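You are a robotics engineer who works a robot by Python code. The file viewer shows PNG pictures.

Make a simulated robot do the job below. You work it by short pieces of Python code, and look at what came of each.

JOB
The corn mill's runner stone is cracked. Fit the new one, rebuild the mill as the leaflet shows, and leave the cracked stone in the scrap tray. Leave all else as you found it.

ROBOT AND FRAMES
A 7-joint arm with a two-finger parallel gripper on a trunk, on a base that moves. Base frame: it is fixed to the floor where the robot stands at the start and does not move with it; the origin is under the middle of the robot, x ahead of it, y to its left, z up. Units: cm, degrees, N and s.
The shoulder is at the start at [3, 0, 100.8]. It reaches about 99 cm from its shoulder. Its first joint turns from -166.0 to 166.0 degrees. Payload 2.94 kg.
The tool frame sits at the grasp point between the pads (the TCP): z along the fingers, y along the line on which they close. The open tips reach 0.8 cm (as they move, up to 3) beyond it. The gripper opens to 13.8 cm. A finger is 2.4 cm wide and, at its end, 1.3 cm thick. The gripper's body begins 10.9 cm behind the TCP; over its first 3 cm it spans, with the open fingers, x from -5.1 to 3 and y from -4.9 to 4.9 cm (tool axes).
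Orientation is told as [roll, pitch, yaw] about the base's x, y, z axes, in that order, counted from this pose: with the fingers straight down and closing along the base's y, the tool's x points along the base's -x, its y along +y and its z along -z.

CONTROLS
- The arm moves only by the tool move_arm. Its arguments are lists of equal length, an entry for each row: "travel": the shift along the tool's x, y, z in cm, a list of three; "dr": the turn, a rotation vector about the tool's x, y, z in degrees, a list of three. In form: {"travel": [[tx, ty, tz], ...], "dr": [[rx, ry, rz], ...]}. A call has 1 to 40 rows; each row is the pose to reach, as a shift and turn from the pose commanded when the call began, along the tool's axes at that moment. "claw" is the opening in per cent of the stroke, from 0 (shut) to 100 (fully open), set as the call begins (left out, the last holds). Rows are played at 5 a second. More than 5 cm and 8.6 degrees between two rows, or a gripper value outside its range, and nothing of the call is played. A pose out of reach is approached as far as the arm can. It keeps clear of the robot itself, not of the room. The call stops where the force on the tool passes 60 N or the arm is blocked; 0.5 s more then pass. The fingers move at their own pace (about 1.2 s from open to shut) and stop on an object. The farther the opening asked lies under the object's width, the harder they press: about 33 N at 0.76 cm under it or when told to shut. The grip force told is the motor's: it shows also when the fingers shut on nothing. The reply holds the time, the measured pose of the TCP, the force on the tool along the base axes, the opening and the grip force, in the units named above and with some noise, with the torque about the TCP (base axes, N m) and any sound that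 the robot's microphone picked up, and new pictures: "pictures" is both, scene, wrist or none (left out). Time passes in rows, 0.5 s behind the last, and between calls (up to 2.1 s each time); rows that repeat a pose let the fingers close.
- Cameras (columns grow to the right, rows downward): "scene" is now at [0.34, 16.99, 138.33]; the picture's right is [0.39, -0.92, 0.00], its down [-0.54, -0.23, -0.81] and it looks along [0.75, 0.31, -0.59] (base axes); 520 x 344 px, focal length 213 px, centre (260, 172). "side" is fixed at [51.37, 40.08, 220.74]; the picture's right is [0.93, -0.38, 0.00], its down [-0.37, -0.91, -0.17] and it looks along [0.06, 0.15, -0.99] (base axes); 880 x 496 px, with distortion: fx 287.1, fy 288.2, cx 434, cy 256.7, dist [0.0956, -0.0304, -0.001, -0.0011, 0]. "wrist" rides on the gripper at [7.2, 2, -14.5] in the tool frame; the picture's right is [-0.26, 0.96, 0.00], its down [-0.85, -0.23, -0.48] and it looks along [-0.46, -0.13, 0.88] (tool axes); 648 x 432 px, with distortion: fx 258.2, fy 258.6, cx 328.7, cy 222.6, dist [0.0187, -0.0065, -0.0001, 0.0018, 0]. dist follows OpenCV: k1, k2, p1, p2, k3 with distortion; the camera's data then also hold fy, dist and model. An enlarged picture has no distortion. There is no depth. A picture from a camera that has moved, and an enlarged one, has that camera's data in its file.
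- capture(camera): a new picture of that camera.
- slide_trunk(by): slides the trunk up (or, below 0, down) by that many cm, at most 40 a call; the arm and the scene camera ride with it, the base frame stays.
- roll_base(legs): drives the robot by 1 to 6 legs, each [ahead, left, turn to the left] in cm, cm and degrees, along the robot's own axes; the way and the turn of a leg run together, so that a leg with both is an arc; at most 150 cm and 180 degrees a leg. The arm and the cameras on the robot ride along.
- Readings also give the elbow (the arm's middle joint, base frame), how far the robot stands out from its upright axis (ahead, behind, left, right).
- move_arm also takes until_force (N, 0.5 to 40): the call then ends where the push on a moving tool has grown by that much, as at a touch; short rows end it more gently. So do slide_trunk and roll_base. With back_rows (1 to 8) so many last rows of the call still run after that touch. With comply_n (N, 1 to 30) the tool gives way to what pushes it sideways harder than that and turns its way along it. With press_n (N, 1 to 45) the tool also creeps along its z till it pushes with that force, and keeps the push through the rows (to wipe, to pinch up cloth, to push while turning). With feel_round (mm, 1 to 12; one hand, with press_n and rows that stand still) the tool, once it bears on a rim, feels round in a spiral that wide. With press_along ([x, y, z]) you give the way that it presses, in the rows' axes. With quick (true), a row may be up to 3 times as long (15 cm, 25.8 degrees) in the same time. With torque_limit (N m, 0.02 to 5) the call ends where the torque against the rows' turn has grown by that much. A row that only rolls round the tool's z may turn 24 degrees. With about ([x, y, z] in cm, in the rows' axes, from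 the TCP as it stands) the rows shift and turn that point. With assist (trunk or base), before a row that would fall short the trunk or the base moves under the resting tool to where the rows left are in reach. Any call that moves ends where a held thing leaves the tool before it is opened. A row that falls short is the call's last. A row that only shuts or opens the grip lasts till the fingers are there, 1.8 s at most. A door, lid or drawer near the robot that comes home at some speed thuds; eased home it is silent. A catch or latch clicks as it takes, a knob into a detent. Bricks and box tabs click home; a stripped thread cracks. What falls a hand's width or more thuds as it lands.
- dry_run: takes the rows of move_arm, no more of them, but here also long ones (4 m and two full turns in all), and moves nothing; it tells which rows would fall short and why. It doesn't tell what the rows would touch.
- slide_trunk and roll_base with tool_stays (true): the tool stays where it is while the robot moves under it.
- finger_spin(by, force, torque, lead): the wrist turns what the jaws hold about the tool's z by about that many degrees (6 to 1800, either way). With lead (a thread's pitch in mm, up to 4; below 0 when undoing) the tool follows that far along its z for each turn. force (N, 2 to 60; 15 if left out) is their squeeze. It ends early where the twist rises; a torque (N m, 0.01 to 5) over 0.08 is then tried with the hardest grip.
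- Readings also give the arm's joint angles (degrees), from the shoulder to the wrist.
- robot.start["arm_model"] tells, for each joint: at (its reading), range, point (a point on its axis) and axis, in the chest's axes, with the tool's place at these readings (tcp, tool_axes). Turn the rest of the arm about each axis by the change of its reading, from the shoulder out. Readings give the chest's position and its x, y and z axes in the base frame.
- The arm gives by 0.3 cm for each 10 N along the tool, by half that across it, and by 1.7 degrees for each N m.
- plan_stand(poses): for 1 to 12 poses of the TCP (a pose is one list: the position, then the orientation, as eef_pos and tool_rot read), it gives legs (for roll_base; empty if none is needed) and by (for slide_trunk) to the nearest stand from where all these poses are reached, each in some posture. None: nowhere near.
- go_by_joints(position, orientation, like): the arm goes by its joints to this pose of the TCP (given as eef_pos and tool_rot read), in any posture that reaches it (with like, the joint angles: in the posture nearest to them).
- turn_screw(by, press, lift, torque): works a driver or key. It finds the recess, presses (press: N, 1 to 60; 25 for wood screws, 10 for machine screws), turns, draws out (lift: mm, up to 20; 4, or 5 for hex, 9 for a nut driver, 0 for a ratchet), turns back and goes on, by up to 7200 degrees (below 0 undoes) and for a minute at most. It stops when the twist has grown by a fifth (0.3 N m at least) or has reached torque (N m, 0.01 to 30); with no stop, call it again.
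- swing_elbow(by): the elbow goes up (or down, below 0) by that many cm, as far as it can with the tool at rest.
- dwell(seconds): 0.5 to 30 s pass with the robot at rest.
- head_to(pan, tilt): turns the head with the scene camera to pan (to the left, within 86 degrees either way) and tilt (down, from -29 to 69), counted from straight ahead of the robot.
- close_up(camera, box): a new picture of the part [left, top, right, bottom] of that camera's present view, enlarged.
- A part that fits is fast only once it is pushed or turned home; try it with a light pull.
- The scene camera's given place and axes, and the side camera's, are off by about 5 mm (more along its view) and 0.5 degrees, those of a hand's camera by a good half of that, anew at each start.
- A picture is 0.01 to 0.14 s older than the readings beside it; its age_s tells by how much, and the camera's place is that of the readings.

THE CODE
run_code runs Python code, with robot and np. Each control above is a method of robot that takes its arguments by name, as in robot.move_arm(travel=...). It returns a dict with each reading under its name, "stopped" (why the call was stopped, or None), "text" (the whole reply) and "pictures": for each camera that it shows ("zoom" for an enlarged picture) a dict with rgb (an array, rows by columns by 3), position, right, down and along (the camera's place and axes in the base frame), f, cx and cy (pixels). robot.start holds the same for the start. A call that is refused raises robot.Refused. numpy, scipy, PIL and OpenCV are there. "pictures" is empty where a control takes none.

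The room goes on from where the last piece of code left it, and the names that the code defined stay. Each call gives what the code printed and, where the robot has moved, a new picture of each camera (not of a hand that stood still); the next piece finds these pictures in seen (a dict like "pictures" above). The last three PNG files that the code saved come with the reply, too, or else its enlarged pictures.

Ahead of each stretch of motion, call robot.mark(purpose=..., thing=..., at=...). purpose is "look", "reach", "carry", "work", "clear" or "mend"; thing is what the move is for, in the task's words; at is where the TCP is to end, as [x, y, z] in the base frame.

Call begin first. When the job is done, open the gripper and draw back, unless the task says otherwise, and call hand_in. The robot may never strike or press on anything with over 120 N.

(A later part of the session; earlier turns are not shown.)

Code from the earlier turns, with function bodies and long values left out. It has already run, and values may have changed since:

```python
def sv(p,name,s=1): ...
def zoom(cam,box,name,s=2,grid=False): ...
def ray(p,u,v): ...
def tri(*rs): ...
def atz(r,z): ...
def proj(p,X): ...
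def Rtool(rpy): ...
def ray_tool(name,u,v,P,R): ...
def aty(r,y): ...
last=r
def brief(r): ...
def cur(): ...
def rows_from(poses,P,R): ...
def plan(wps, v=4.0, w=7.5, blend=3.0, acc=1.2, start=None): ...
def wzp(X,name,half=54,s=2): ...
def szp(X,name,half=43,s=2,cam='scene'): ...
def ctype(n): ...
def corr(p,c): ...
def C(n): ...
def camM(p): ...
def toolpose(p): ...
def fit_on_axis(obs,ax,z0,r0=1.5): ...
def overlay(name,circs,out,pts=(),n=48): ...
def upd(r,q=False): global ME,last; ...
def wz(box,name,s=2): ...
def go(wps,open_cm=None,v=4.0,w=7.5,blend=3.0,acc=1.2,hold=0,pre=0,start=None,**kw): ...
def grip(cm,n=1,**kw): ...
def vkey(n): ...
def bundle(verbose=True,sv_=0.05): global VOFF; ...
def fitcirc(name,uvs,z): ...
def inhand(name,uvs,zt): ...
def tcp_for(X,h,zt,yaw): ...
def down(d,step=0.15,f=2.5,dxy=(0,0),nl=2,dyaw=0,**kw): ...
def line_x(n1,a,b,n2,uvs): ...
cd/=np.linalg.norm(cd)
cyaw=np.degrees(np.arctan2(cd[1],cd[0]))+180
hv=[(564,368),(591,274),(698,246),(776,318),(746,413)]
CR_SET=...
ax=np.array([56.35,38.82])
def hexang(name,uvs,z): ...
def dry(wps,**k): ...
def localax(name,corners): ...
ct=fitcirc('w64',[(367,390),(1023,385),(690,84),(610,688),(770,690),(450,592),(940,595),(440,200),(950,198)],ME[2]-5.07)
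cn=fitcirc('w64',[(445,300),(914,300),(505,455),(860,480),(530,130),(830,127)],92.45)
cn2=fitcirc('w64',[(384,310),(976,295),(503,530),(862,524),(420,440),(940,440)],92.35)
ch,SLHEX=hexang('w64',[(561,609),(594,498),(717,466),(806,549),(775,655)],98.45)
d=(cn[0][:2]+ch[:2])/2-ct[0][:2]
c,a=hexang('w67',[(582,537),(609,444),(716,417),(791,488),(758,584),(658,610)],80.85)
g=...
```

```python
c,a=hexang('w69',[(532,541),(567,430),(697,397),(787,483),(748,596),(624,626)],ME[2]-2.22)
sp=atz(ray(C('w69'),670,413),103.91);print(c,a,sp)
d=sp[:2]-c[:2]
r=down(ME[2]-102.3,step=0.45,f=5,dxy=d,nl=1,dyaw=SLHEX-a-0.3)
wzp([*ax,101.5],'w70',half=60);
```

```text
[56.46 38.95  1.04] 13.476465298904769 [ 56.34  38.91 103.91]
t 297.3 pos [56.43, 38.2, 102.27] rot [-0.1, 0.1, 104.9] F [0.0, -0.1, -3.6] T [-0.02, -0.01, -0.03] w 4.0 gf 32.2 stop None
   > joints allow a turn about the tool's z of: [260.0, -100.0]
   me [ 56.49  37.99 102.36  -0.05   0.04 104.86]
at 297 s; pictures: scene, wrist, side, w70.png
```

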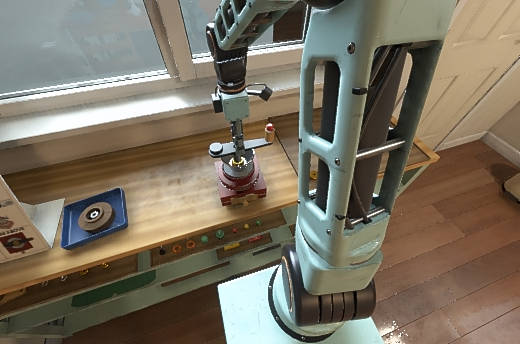

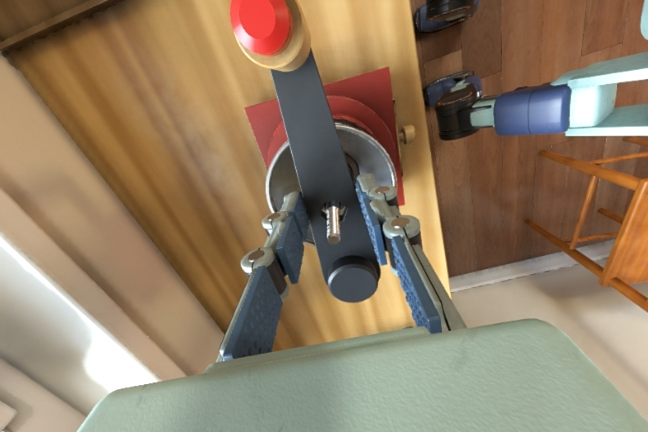

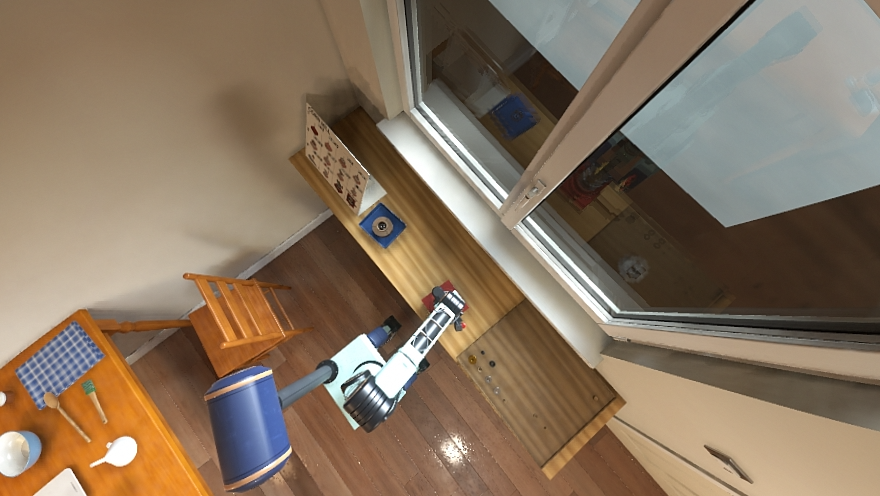

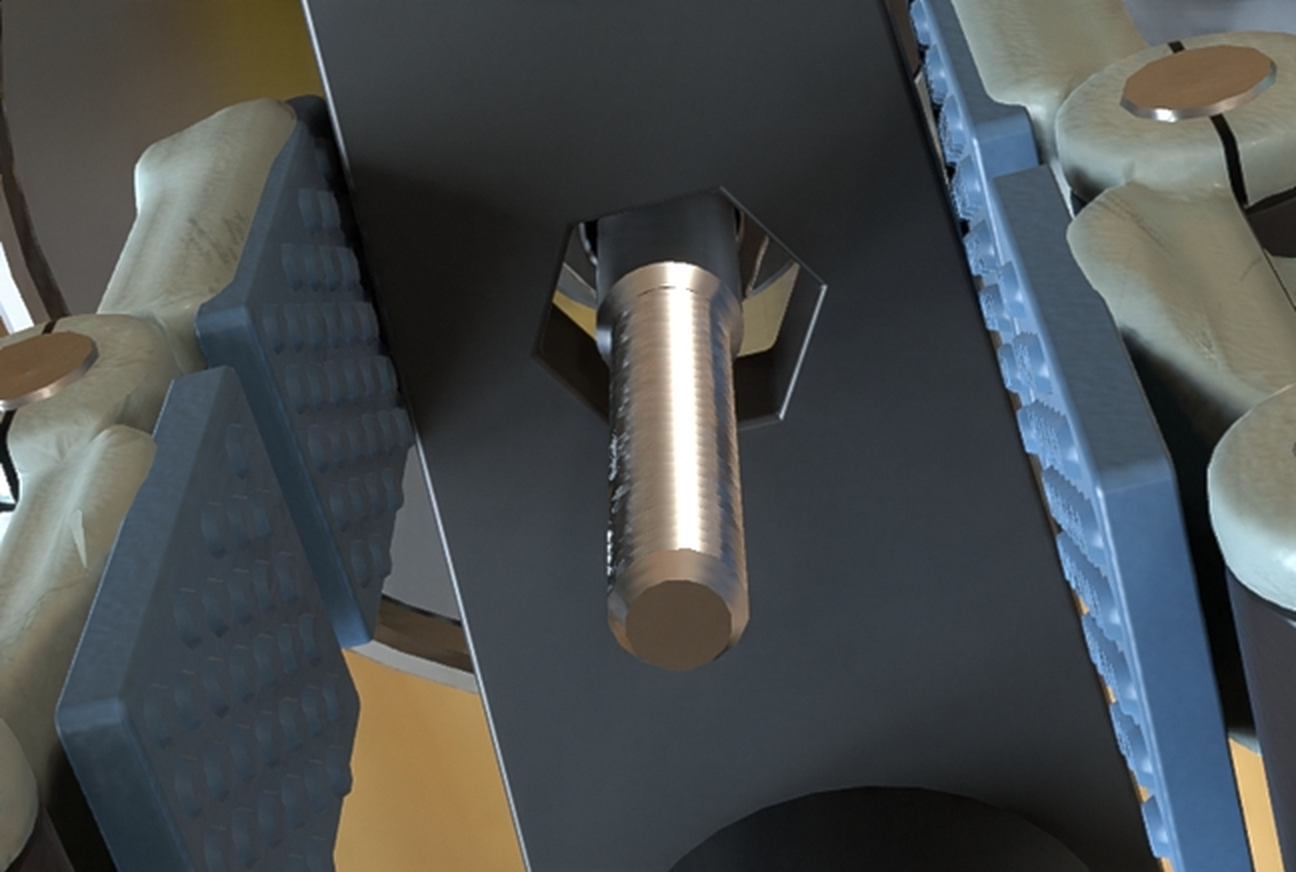

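```python
c,a=hexang('w70',[(531,355),(572,224),(723,186),(828,286),(783,419)],ME[2]-2.24)
sp=atz(ray(C('w70'),679,624),103.91)
# shoulder height from an earlier view, where the hex was seated
sp0=atz(ray(C('w29'),690,669),103.91); zsh=fit_on_axis([('w29',[(616,422),(733,420),(674,373)])],fitcirc('w29',hv,98.5)[0][:2],100.2,0.5)
sh=fitcirc('w70',[(596,325),(744,322),(670,261)],zsh[0][0])[0]
print(c,a,sp,zsh,sh)
d=(sp[:2]+sh[:2])/2+[0.02,-0.02]-c[:2];print(d)
r=down(2.1,step=0.14,f=4,dxy=d*0.8,nl=1)
wzp([*ax,100.5],'w71',half=60);szp([*ax,99],'s71');
```

```text
[56.31 38.75  1.04] 14.240953448511853 [ 56.37  38.75 103.91] (array([100.12,   0.5 ]), 0.0) [56.37 38.79  0.5 ]
[0.08 0.  ]
t 300.8 pos [56.67, 38.13, 100.51] rot [-0.1, 0.1, 104.9] F [-0.4, 0.7, -2.8] T [0.01, -0.02, 0.03] w 4.0 gf 32.5 stop stopped in row 15: the force on the tool changed by as much as was asked; the commanded pose now lies on the row's line, as far along as the tool got
   > joints allow a turn about the tool's z of: [310.0, -100.0]
   > stopped in row 15: the force on the tool changed by as much as was asked; the commanded pose now lies on the row's line, as far along as the tool got
   me [ 56.55  38.15 100.71  -0.11   0.05 105.02]
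at 301 s; pictures: scene, wrist, side, w71.png, s71.png
```

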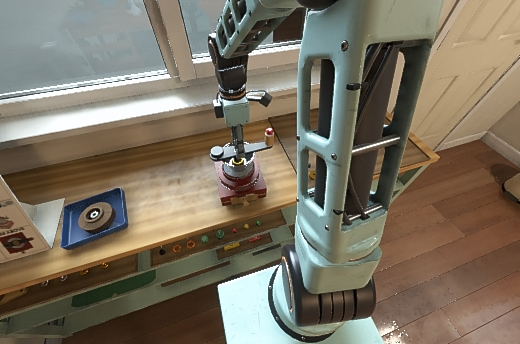

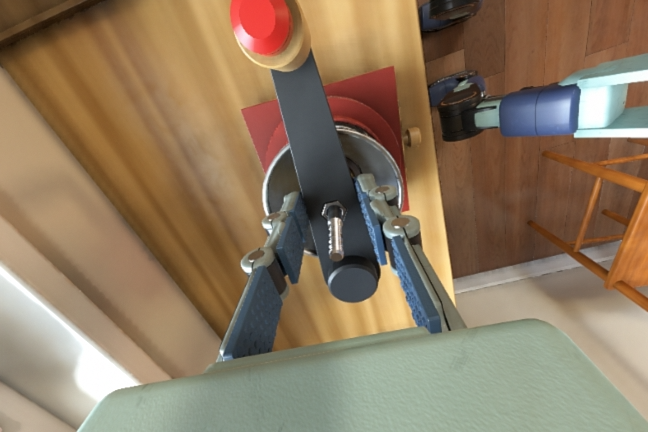

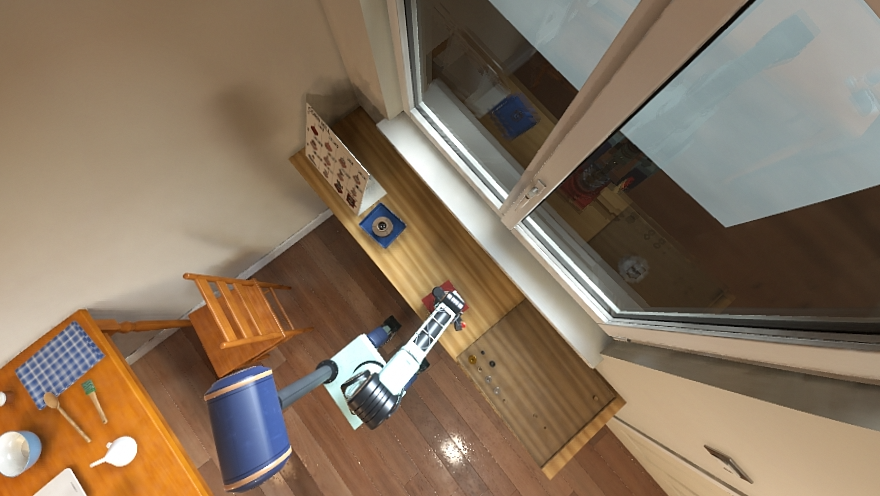

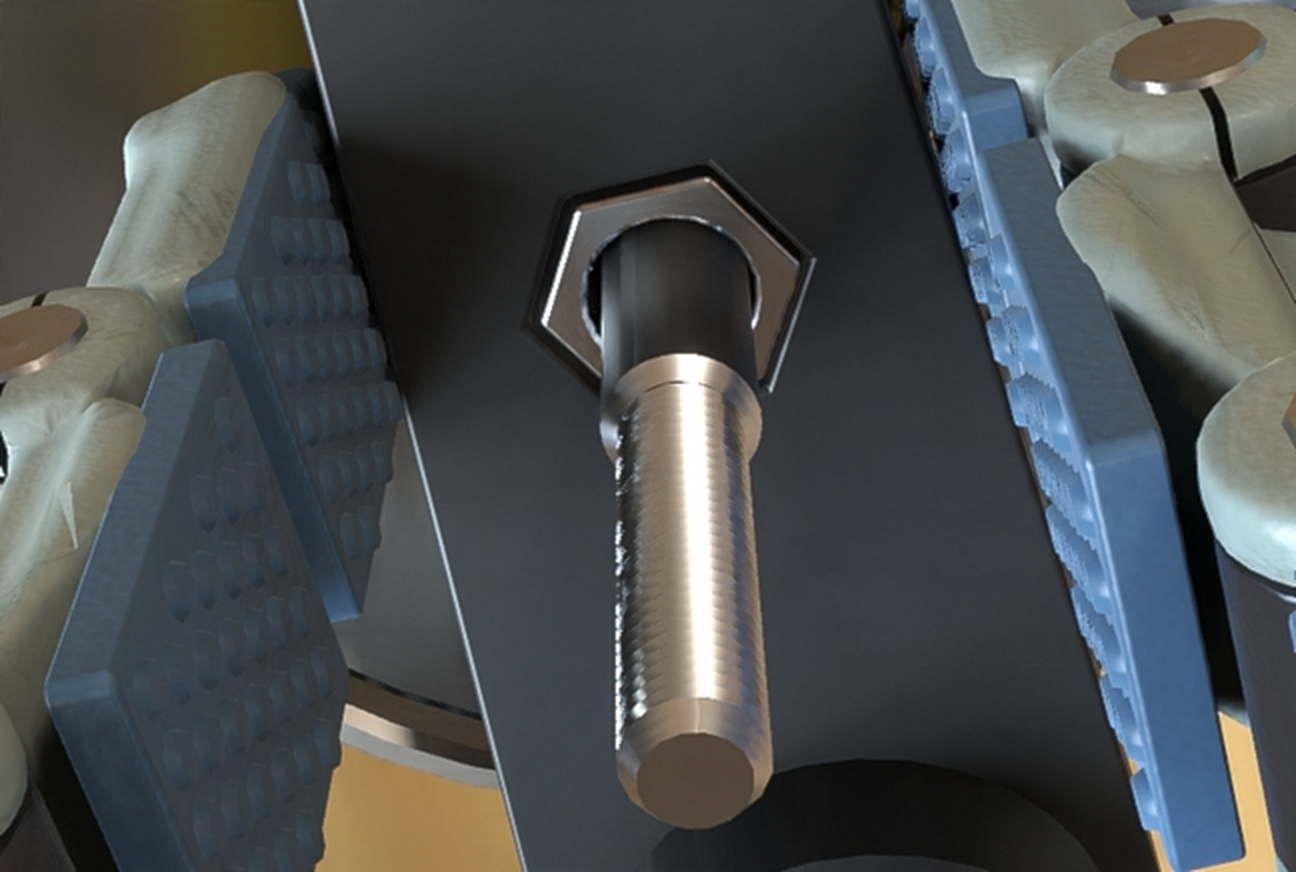

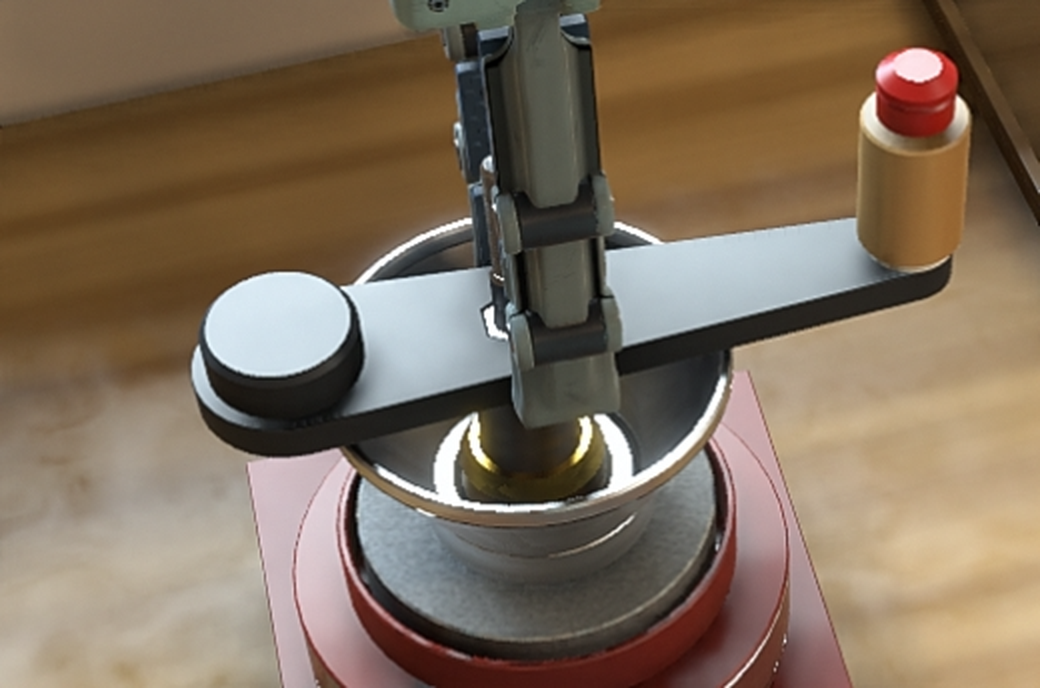

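```python
robot.mark(purpose='clear',thing='crank',at=ME[:3].tolist())
grip(5.4)
w2c=fitcirc('w28',[(556,440),(776,437),(666,338),(668,542)],81.8)[0][:2];print(w2c)
robot.mark(purpose='reach',thing='lower washer',at=[*w2c,84.35])
go([[*ME[:2],111,cyaw],[61,12,110.5,cyaw],[*w2c,97,cyaw],[*w2c,85.6,cyaw]],blend=[2.2,6,5],hold=1)
wzp([*w2c,82],'w72');szp([*ax,99],'s72');
```

```text
t 301.3 pos [56.69, 38.13, 100.52] rot [-0.1, 0.1, 104.9] F [-0.1, 0.1, 0.0] T [-0.02, 0.02, 0.01] w 5.4 gf 0.0 stop None
   > mean force: [-0.05, 0.02, -1.04]
   > joints allow a turn about the tool's z of: [310.0, -100.0]
   me [ 56.57  38.15 100.72  -0.13   0.04 105.02]
[63.52 -5.13]
t 305.8 pos [63.5, -5.27, 85.38] rot [0.4, -0.1, 104.4] F [-0.1, 0.0, -0.3] T [0.02, -0.01, -0.01] w 5.4 gf 0.1 stop None
   > joints allow a turn about the tool's z of: [350.0, -80.0]
   me [ 63.55  -5.24  85.48   0.42  -0.09 104.47]
at 306 s; pictures: scene, wrist, side, w72.png, s72.png
```

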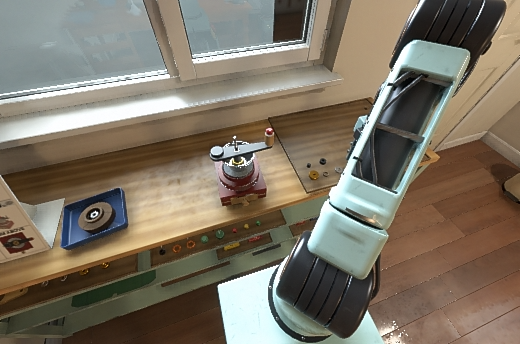

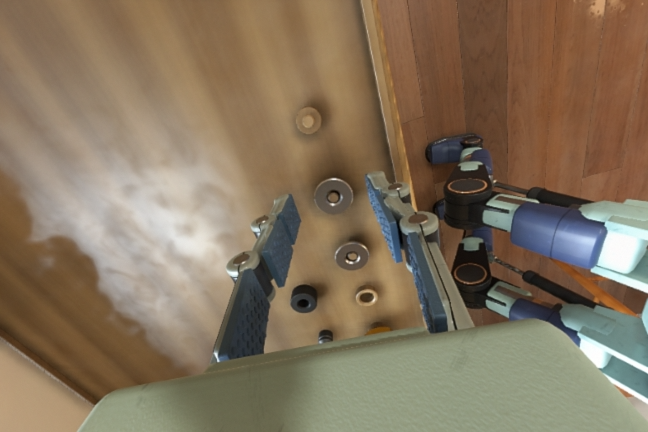

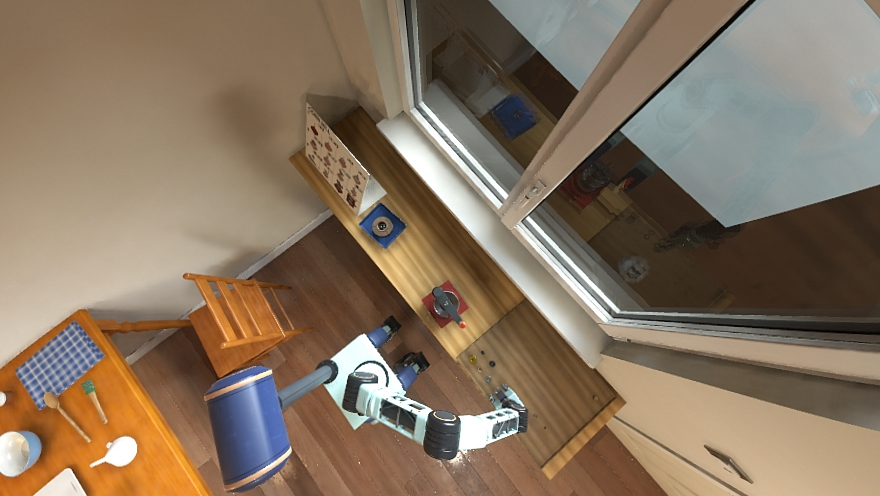

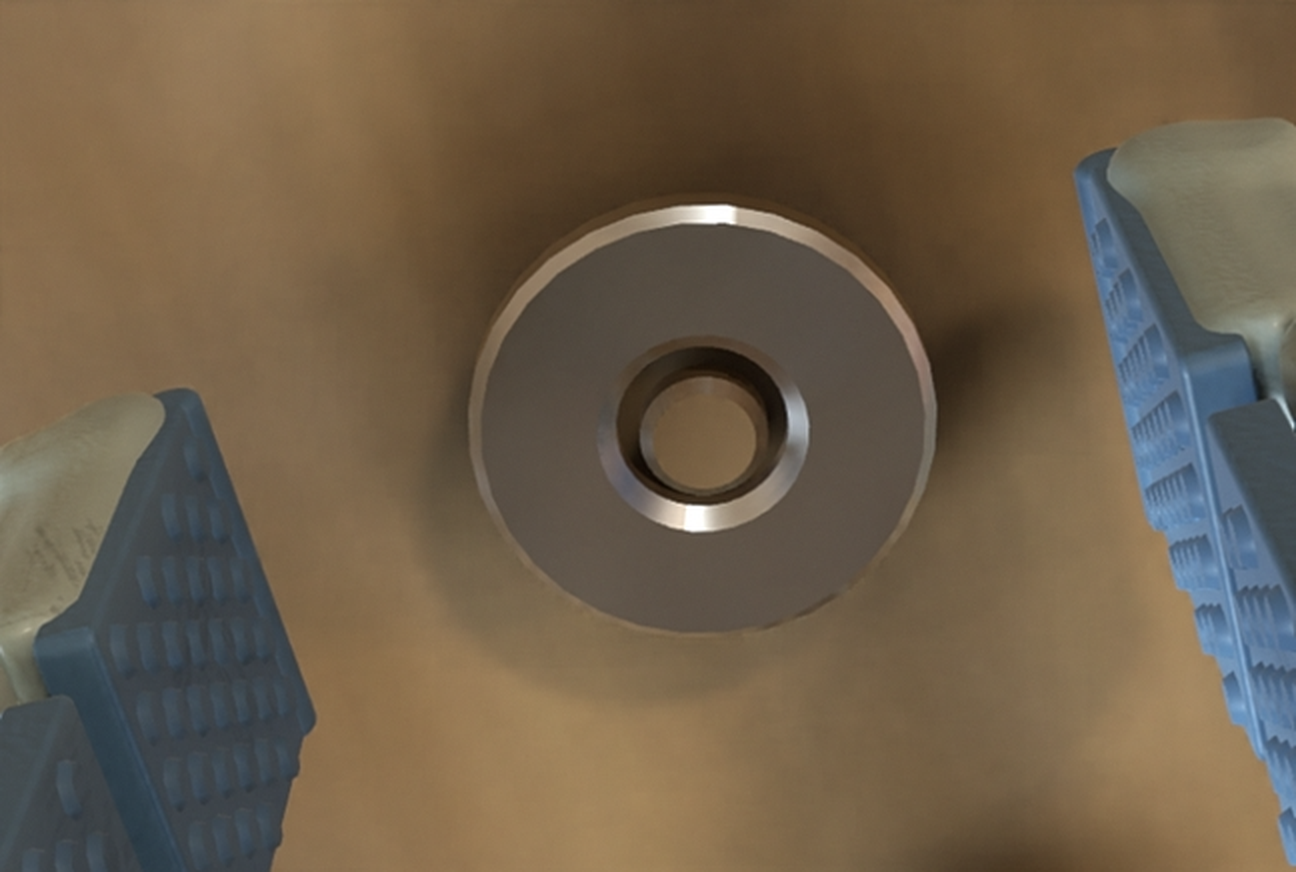

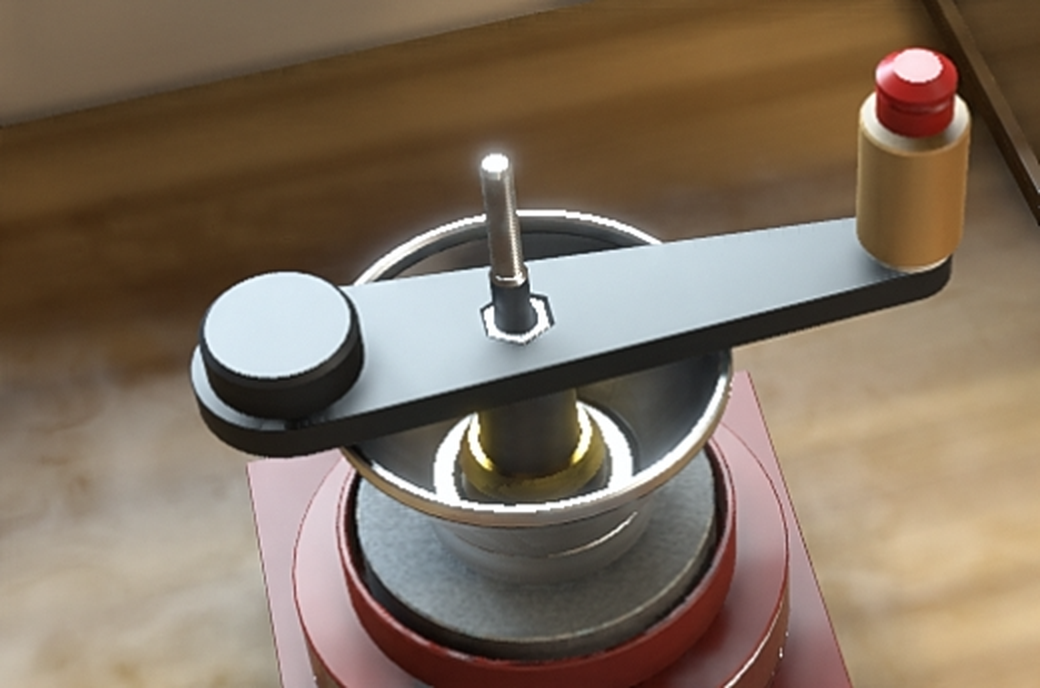

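```python
c=fitcirc('w72',[(597,434),(809,430),(705,334),(700,532)],81.8)[0];print(c)
go([[*c[:2],84.3,cyaw]],open_cm=3.9,acc=0.5)
grip(2.35); G=ME.copy()
def to_spindle(z,mid):
    return go([[*ME[:2],98,ME[5]],[*mid,112,cyaw],[*ax,112,cyaw],[*ax,z,cyaw]],blend=[5,6,2],acc=0.8,hold=2)
if abs(last['gripper_width']-2.99)<0.06:
    robot.mark(purpose='carry',thing='lower washer',at=[*ax,101.5])
    ztop=G[2]-81.8
    to_spindle(104.5+0.4+ztop,[61,12])
    wzp([*ax,104.5],'w73');szp([*ax,103],'s73');wz([245,45,405,152],'w73b');
```

```text
[63.35 -5.02  0.69]
t 306.9 pos [63.34, -4.95, 84.39] rot [-0.2, -0.1, 103.9] F [-0.4, 0.9, 0.0] T [0.01, 0.0, 0.03] w 3.93 gf 0.1 stop None
   > joints allow a turn about the tool's z of: [350.0, -80.0]
   me [ 63.46  -5.03  84.31  -0.13  -0.05 103.88]
t 308.2 pos [63.37, -4.7, 84.38] rot [-0.2, -0.1, 103.9] F [-0.2, 0.1, 0.3] T [0.0, 0.01, -0.01] w 2.83 gf 19.2 stop None
   > mean force: [0.06, 0.14, 0.02]
   > joints allow a turn about the tool's z of: [350.0, -80.0]
   me [ 63.29  -4.92  84.34  -0.13  -0.06 103.96]
at 308 s; pictures: scene, wrist, side
```

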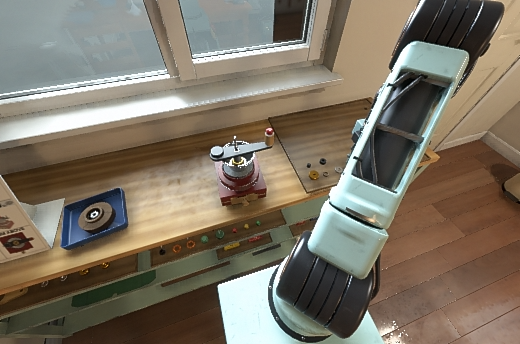

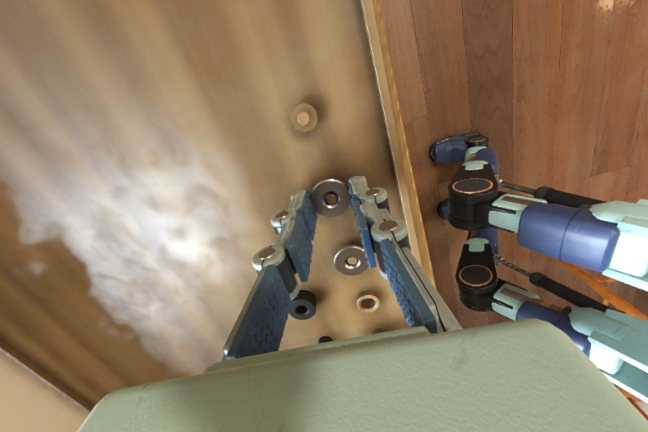

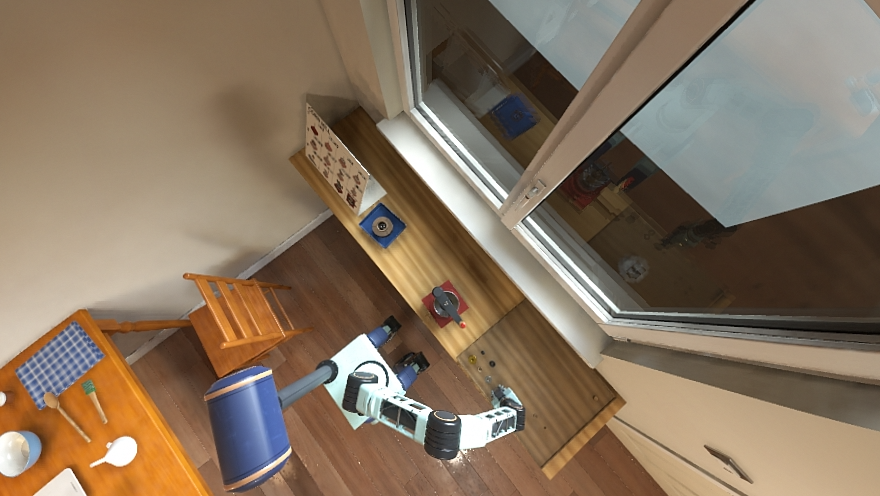

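```python
wzp([*w2c,82],'w73a');
```

```text
at 308 s; pictures: w73a.png
```

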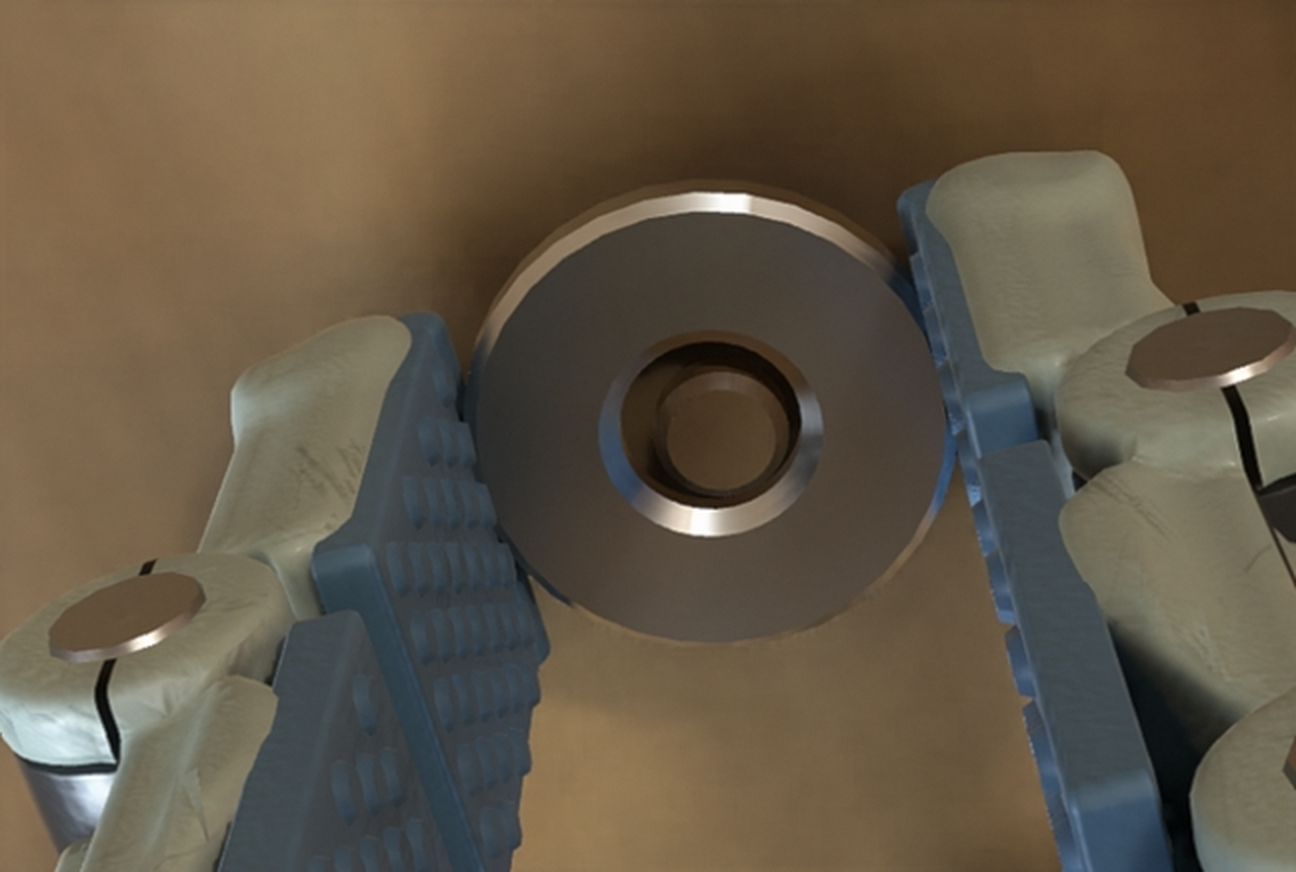

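```python
ztop=G[2]-81.8
h=inhand('w73a',[(599,435),(823,430),(712,329),(708,537)],ztop);print(h)
def to_spindle(z,mid,h=(0,0)):
    t=tcp_for([*ax,0],h,0,cyaw)[:2]
    return go([[*ME[:2],98,ME[5]],[*mid,112,cyaw],[*t,112,cyaw],[*t,z,cyaw]],blend=[5,6,2],acc=0.8,hold=2)
robot.mark(purpose='carry',thing='lower washer',at=[*ax,101.5])
to_spindle(104.45+0.4+ztop,[61,12],h)
wzp([*ax,104.5],'w73');szp([*ax,103],'s73');wz([245,45,405,152],'w73b');
```

```text
[ 0.11 -0.01  0.68]
t 313.2 pos [56.4, 38.91, 107.15] rot [-0.2, -0.1, 103.9] F [0.5, -0.5, -0.6] T [-0.03, 0.02, 0.0] w 2.83 gf 18.7 stop None
   > mean force: [-0.44, -0.2, -0.2]
   > joints allow a turn about the tool's z of: [260.0, -100.0]
   me [ 56.37  38.79 107.08  -0.2    0.01 104.  ]
at 313 s; pictures: scene, wrist, side, w73.png, s73.png, w73b.png
```

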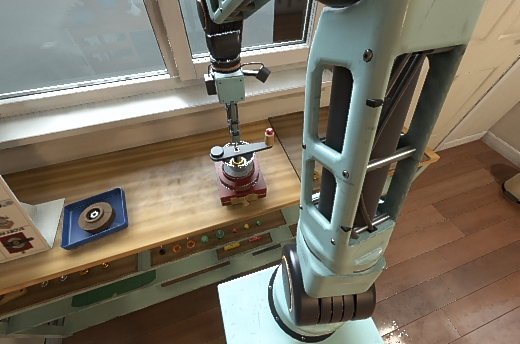

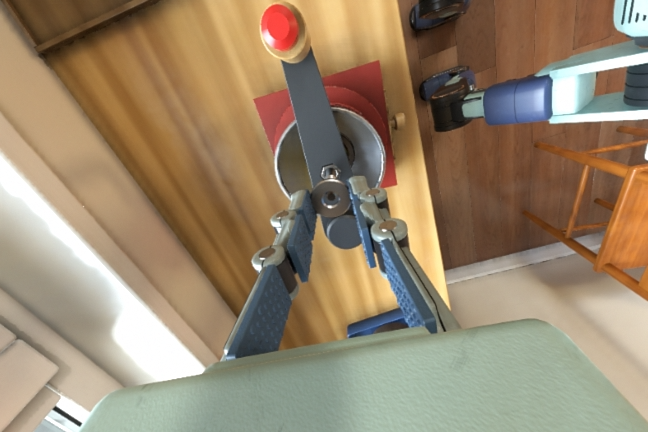

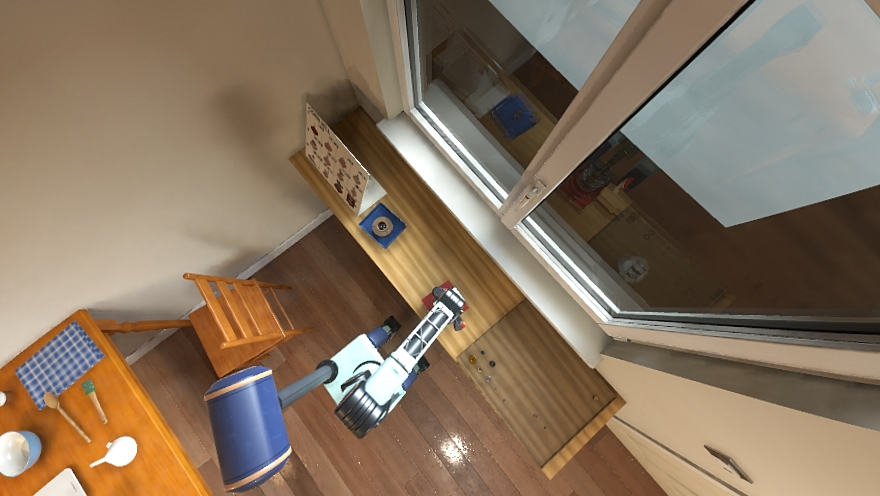

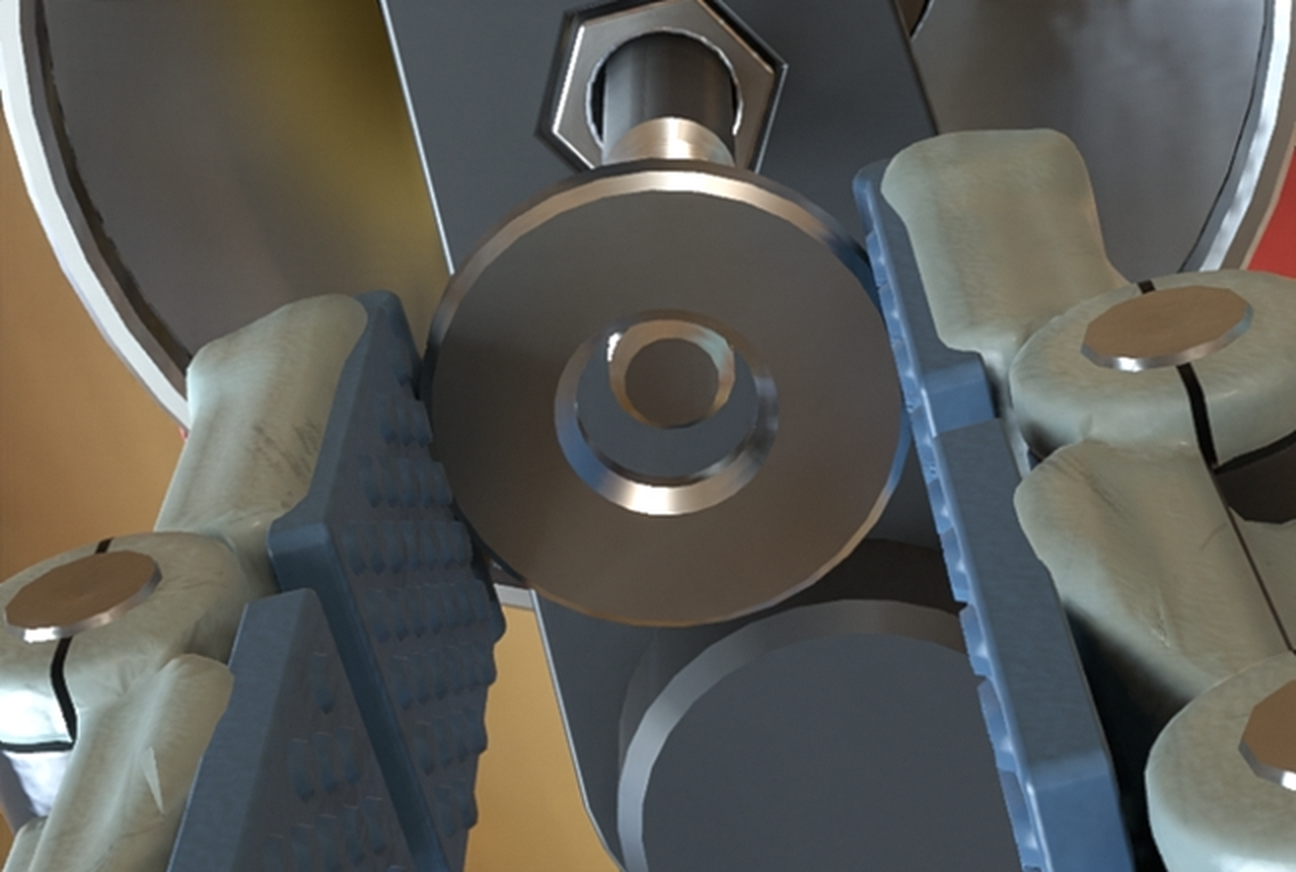

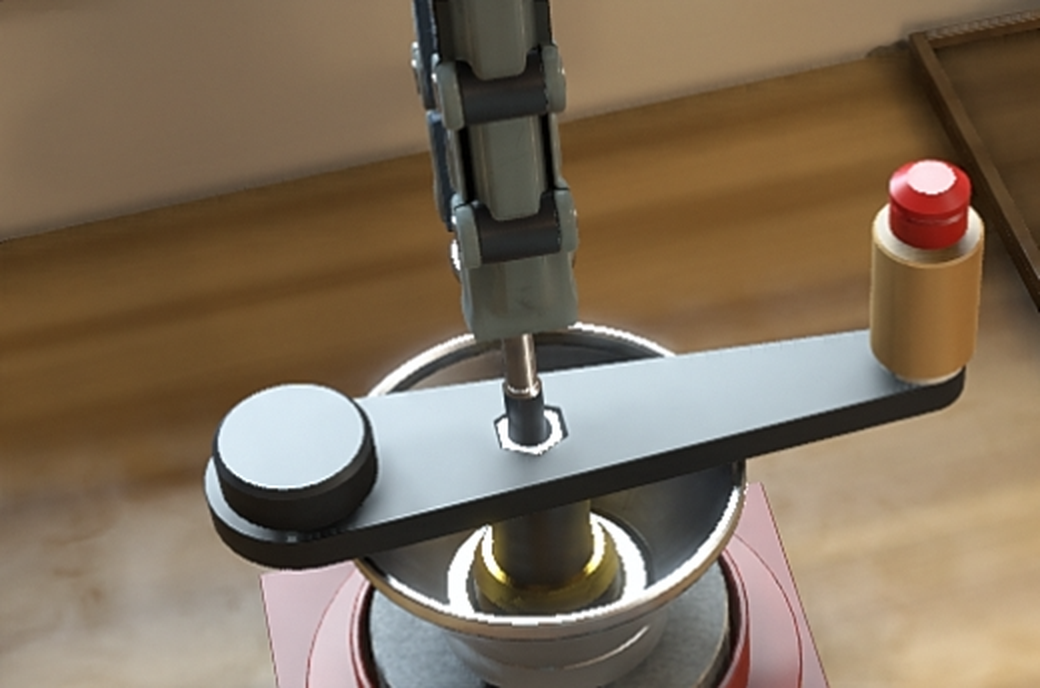

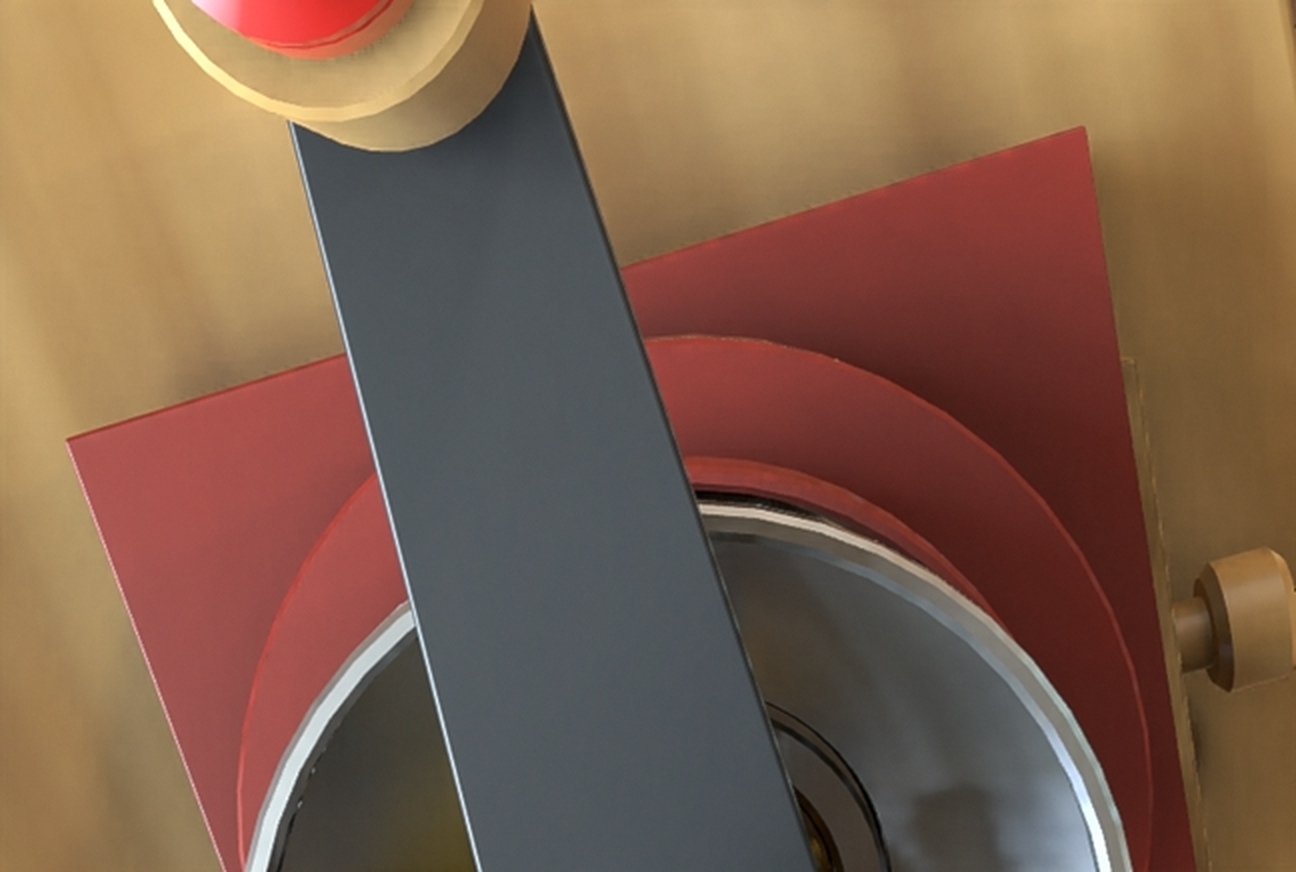

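```python
c=fitcirc('w73',[(555,413),(778,408),(667,308),(664,516)],ME[2]-ztop)[0]; sp=atz(ray(C('w73'),671,381),103.91)
la=localax('w73b',{'BR':(66,439),'FR':(1085,125)}); d=sp[:2]-c[:2];print(c,sp,la,d)
r=down(ME[2]-103.9,step=0.25,f=3,dxy=d*0.7,nl=1)
wzp([*ax,102],'w74');
```

```text
[56.42 38.69  0.68] [ 56.4   38.74 103.91] [56.4  38.83] [-0.03  0.05]
t 316.2 pos [56.35, 38.95, 104.08] rot [-0.2, -0.1, 103.9] F [-0.3, -0.9, -1.1] T [-0.02, -0.02, -0.02] w 2.83 gf 19.3 stop None
   > joints allow a turn about the tool's z of: [260.0, -100.0]
   me [ 56.23  38.99 104.02  -0.15   0.   103.96]
at 316 s; pictures: scene, wrist, side, w74.png
```

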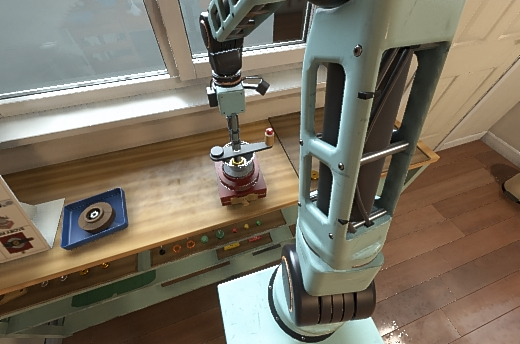

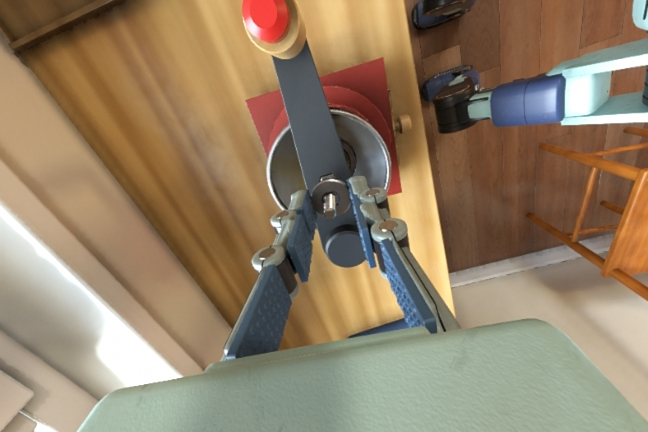

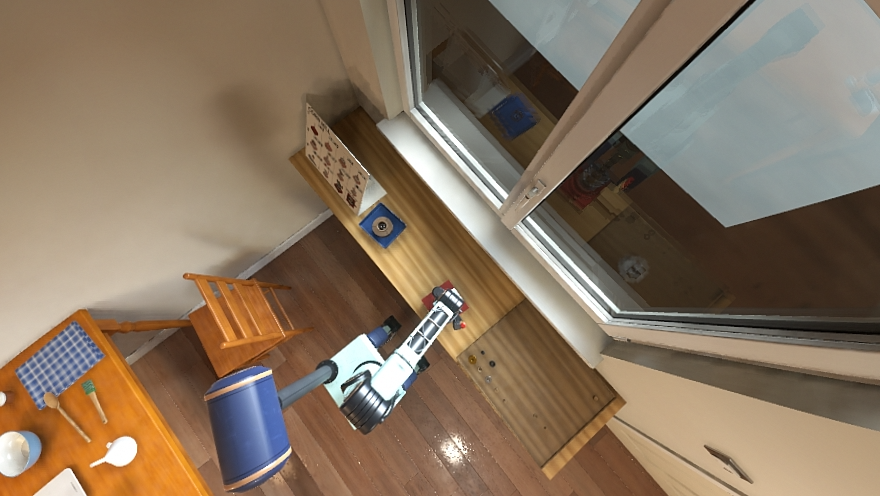

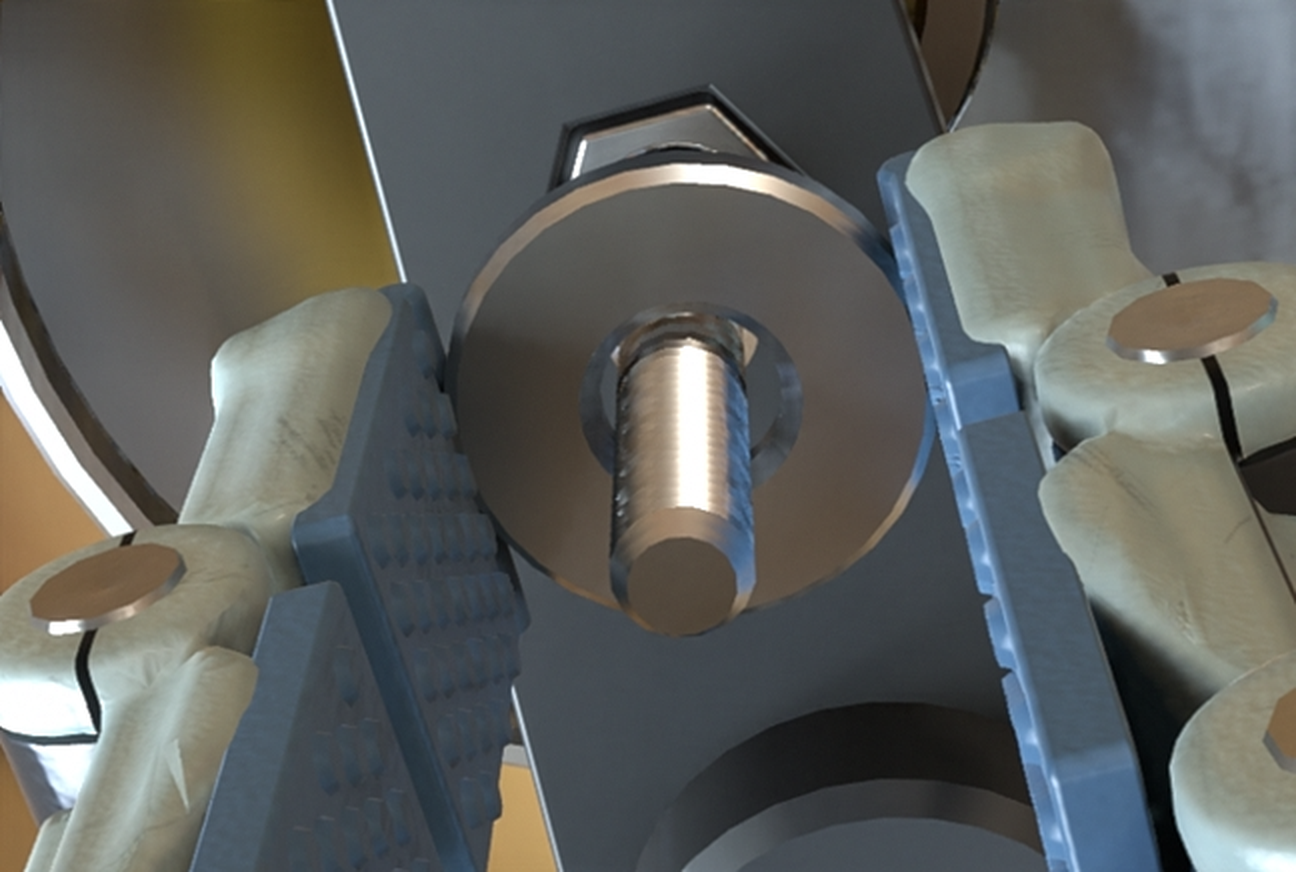

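```python
print(ME, ztop)
c,res=fitcirc('w74',[(580,407),(803,402),(692,301),(612,474),(755,487)],ME[2]-ztop)
s=atz(ray(C('w74'),682,586),103.91)
print(c,res,s)
import glob,os
print(sorted(glob.glob('*.png'))[:200], os.getcwd())
```

```text
[ 56.23  38.99 104.02  -0.15   0.   103.96] 2.5419839943884597
[56.27 38.88  0.67] 0.003 [ 56.33  38.87 103.91]
['a.png', 'b.png', 'c.png', 'o1.png', 'o2.png', 's1.png', 's10c.png', 's12.png', 's13.png', 's18.png', 's2.png', 's21.png', 's24.png', 's27.png', 's29.png', 's3.png', 's31.png', 's32.png', 's32m.png', 's34.png', 's36.png', 's38.png', 's3c.png', 's4.png', 's41.png', 's42.png', 's47.png', 's48.png', 's49.png', 's5.png', 's50.png', 's53.png', 's55.png', 's57.png', 's58.png', 's59.png', 's5c.png', 's6.png', 's60.png', 's61.png', 's63.png', 's64.png', 's65.png', 's66.png', 's69.png', 's7.png', 's71.png', 's72.png', 's73.png', 's8c.png', 's9c.png', 'sA_top.png', 'sA_tray.png', 'sB_base.png', 'sB_top.png', 'sC.png', 't1.png', 't2.png', 't27.png', 't3.png', 't38.png', 't4.png', 't5.png', 't50.png', 'w0L.png', 'w0R.png', 'w10.png', 'w11.png', 'w12.png', 'w13.png', 'w14.png', 'w15.png', 'w15b.png', 'w16.png', 'w17.png', 'w18.png', 'w19.png', 'w1m.png', 'w1r.png', 'w1s.png', 'w20.png', 'w21.png', 'w21n.png', 'w22.png', 'w23.png', 'w24.png', 'w25.png', 'w26.png', 'w26b.png', 'w27.png', 'w28.png', 'w29.png', 'w2b.png', 'w2m.png', 'w2r.png', 'w2s.png', 'w2wide.png', 'w3.png', 'w30.png', 'w31.png', 'w32.png', 'w33.png', 'w34.png', 'w34z.png', 'w35.png', 'w36.png', 'w37.png', 'w38.png', 'w39.png', 'w4.png', 'w40.png', 'w41.png', 'w42.png', 'w43.png', 'w44.png', 'w44s.png', 'w45.png', 'w46.png', 'w47.png', 'w48.png', 'w49.png', 'w5.png', 'w51.png', 'w52.png', 'w53.png', 'w53b.png', 'w54.png', 'w55.png', 'w56.png', 'w57.png', 'w58.png', 'w58b.png',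 'w59.png', 'w6.png', 'w60.png', 'w61.png', 'w62.png', 'w63.png', 'w64.png', 'w65.png', 'w66.png', 'w67.png', 'w68.png', 'w69.png', 'w6q.png', 'w6r.png', 'w7.png', 'w70.png', 'w71.png', 'w72.png', 'w73.png', 'w73a.png', 'w73b.png', 'w74.png', 'w8.png', 'w9.png', 'w9b.png', 'w9r.png'] /workdir/runs/start0
at 316 s; pictures: none, as the robot has not moved
```

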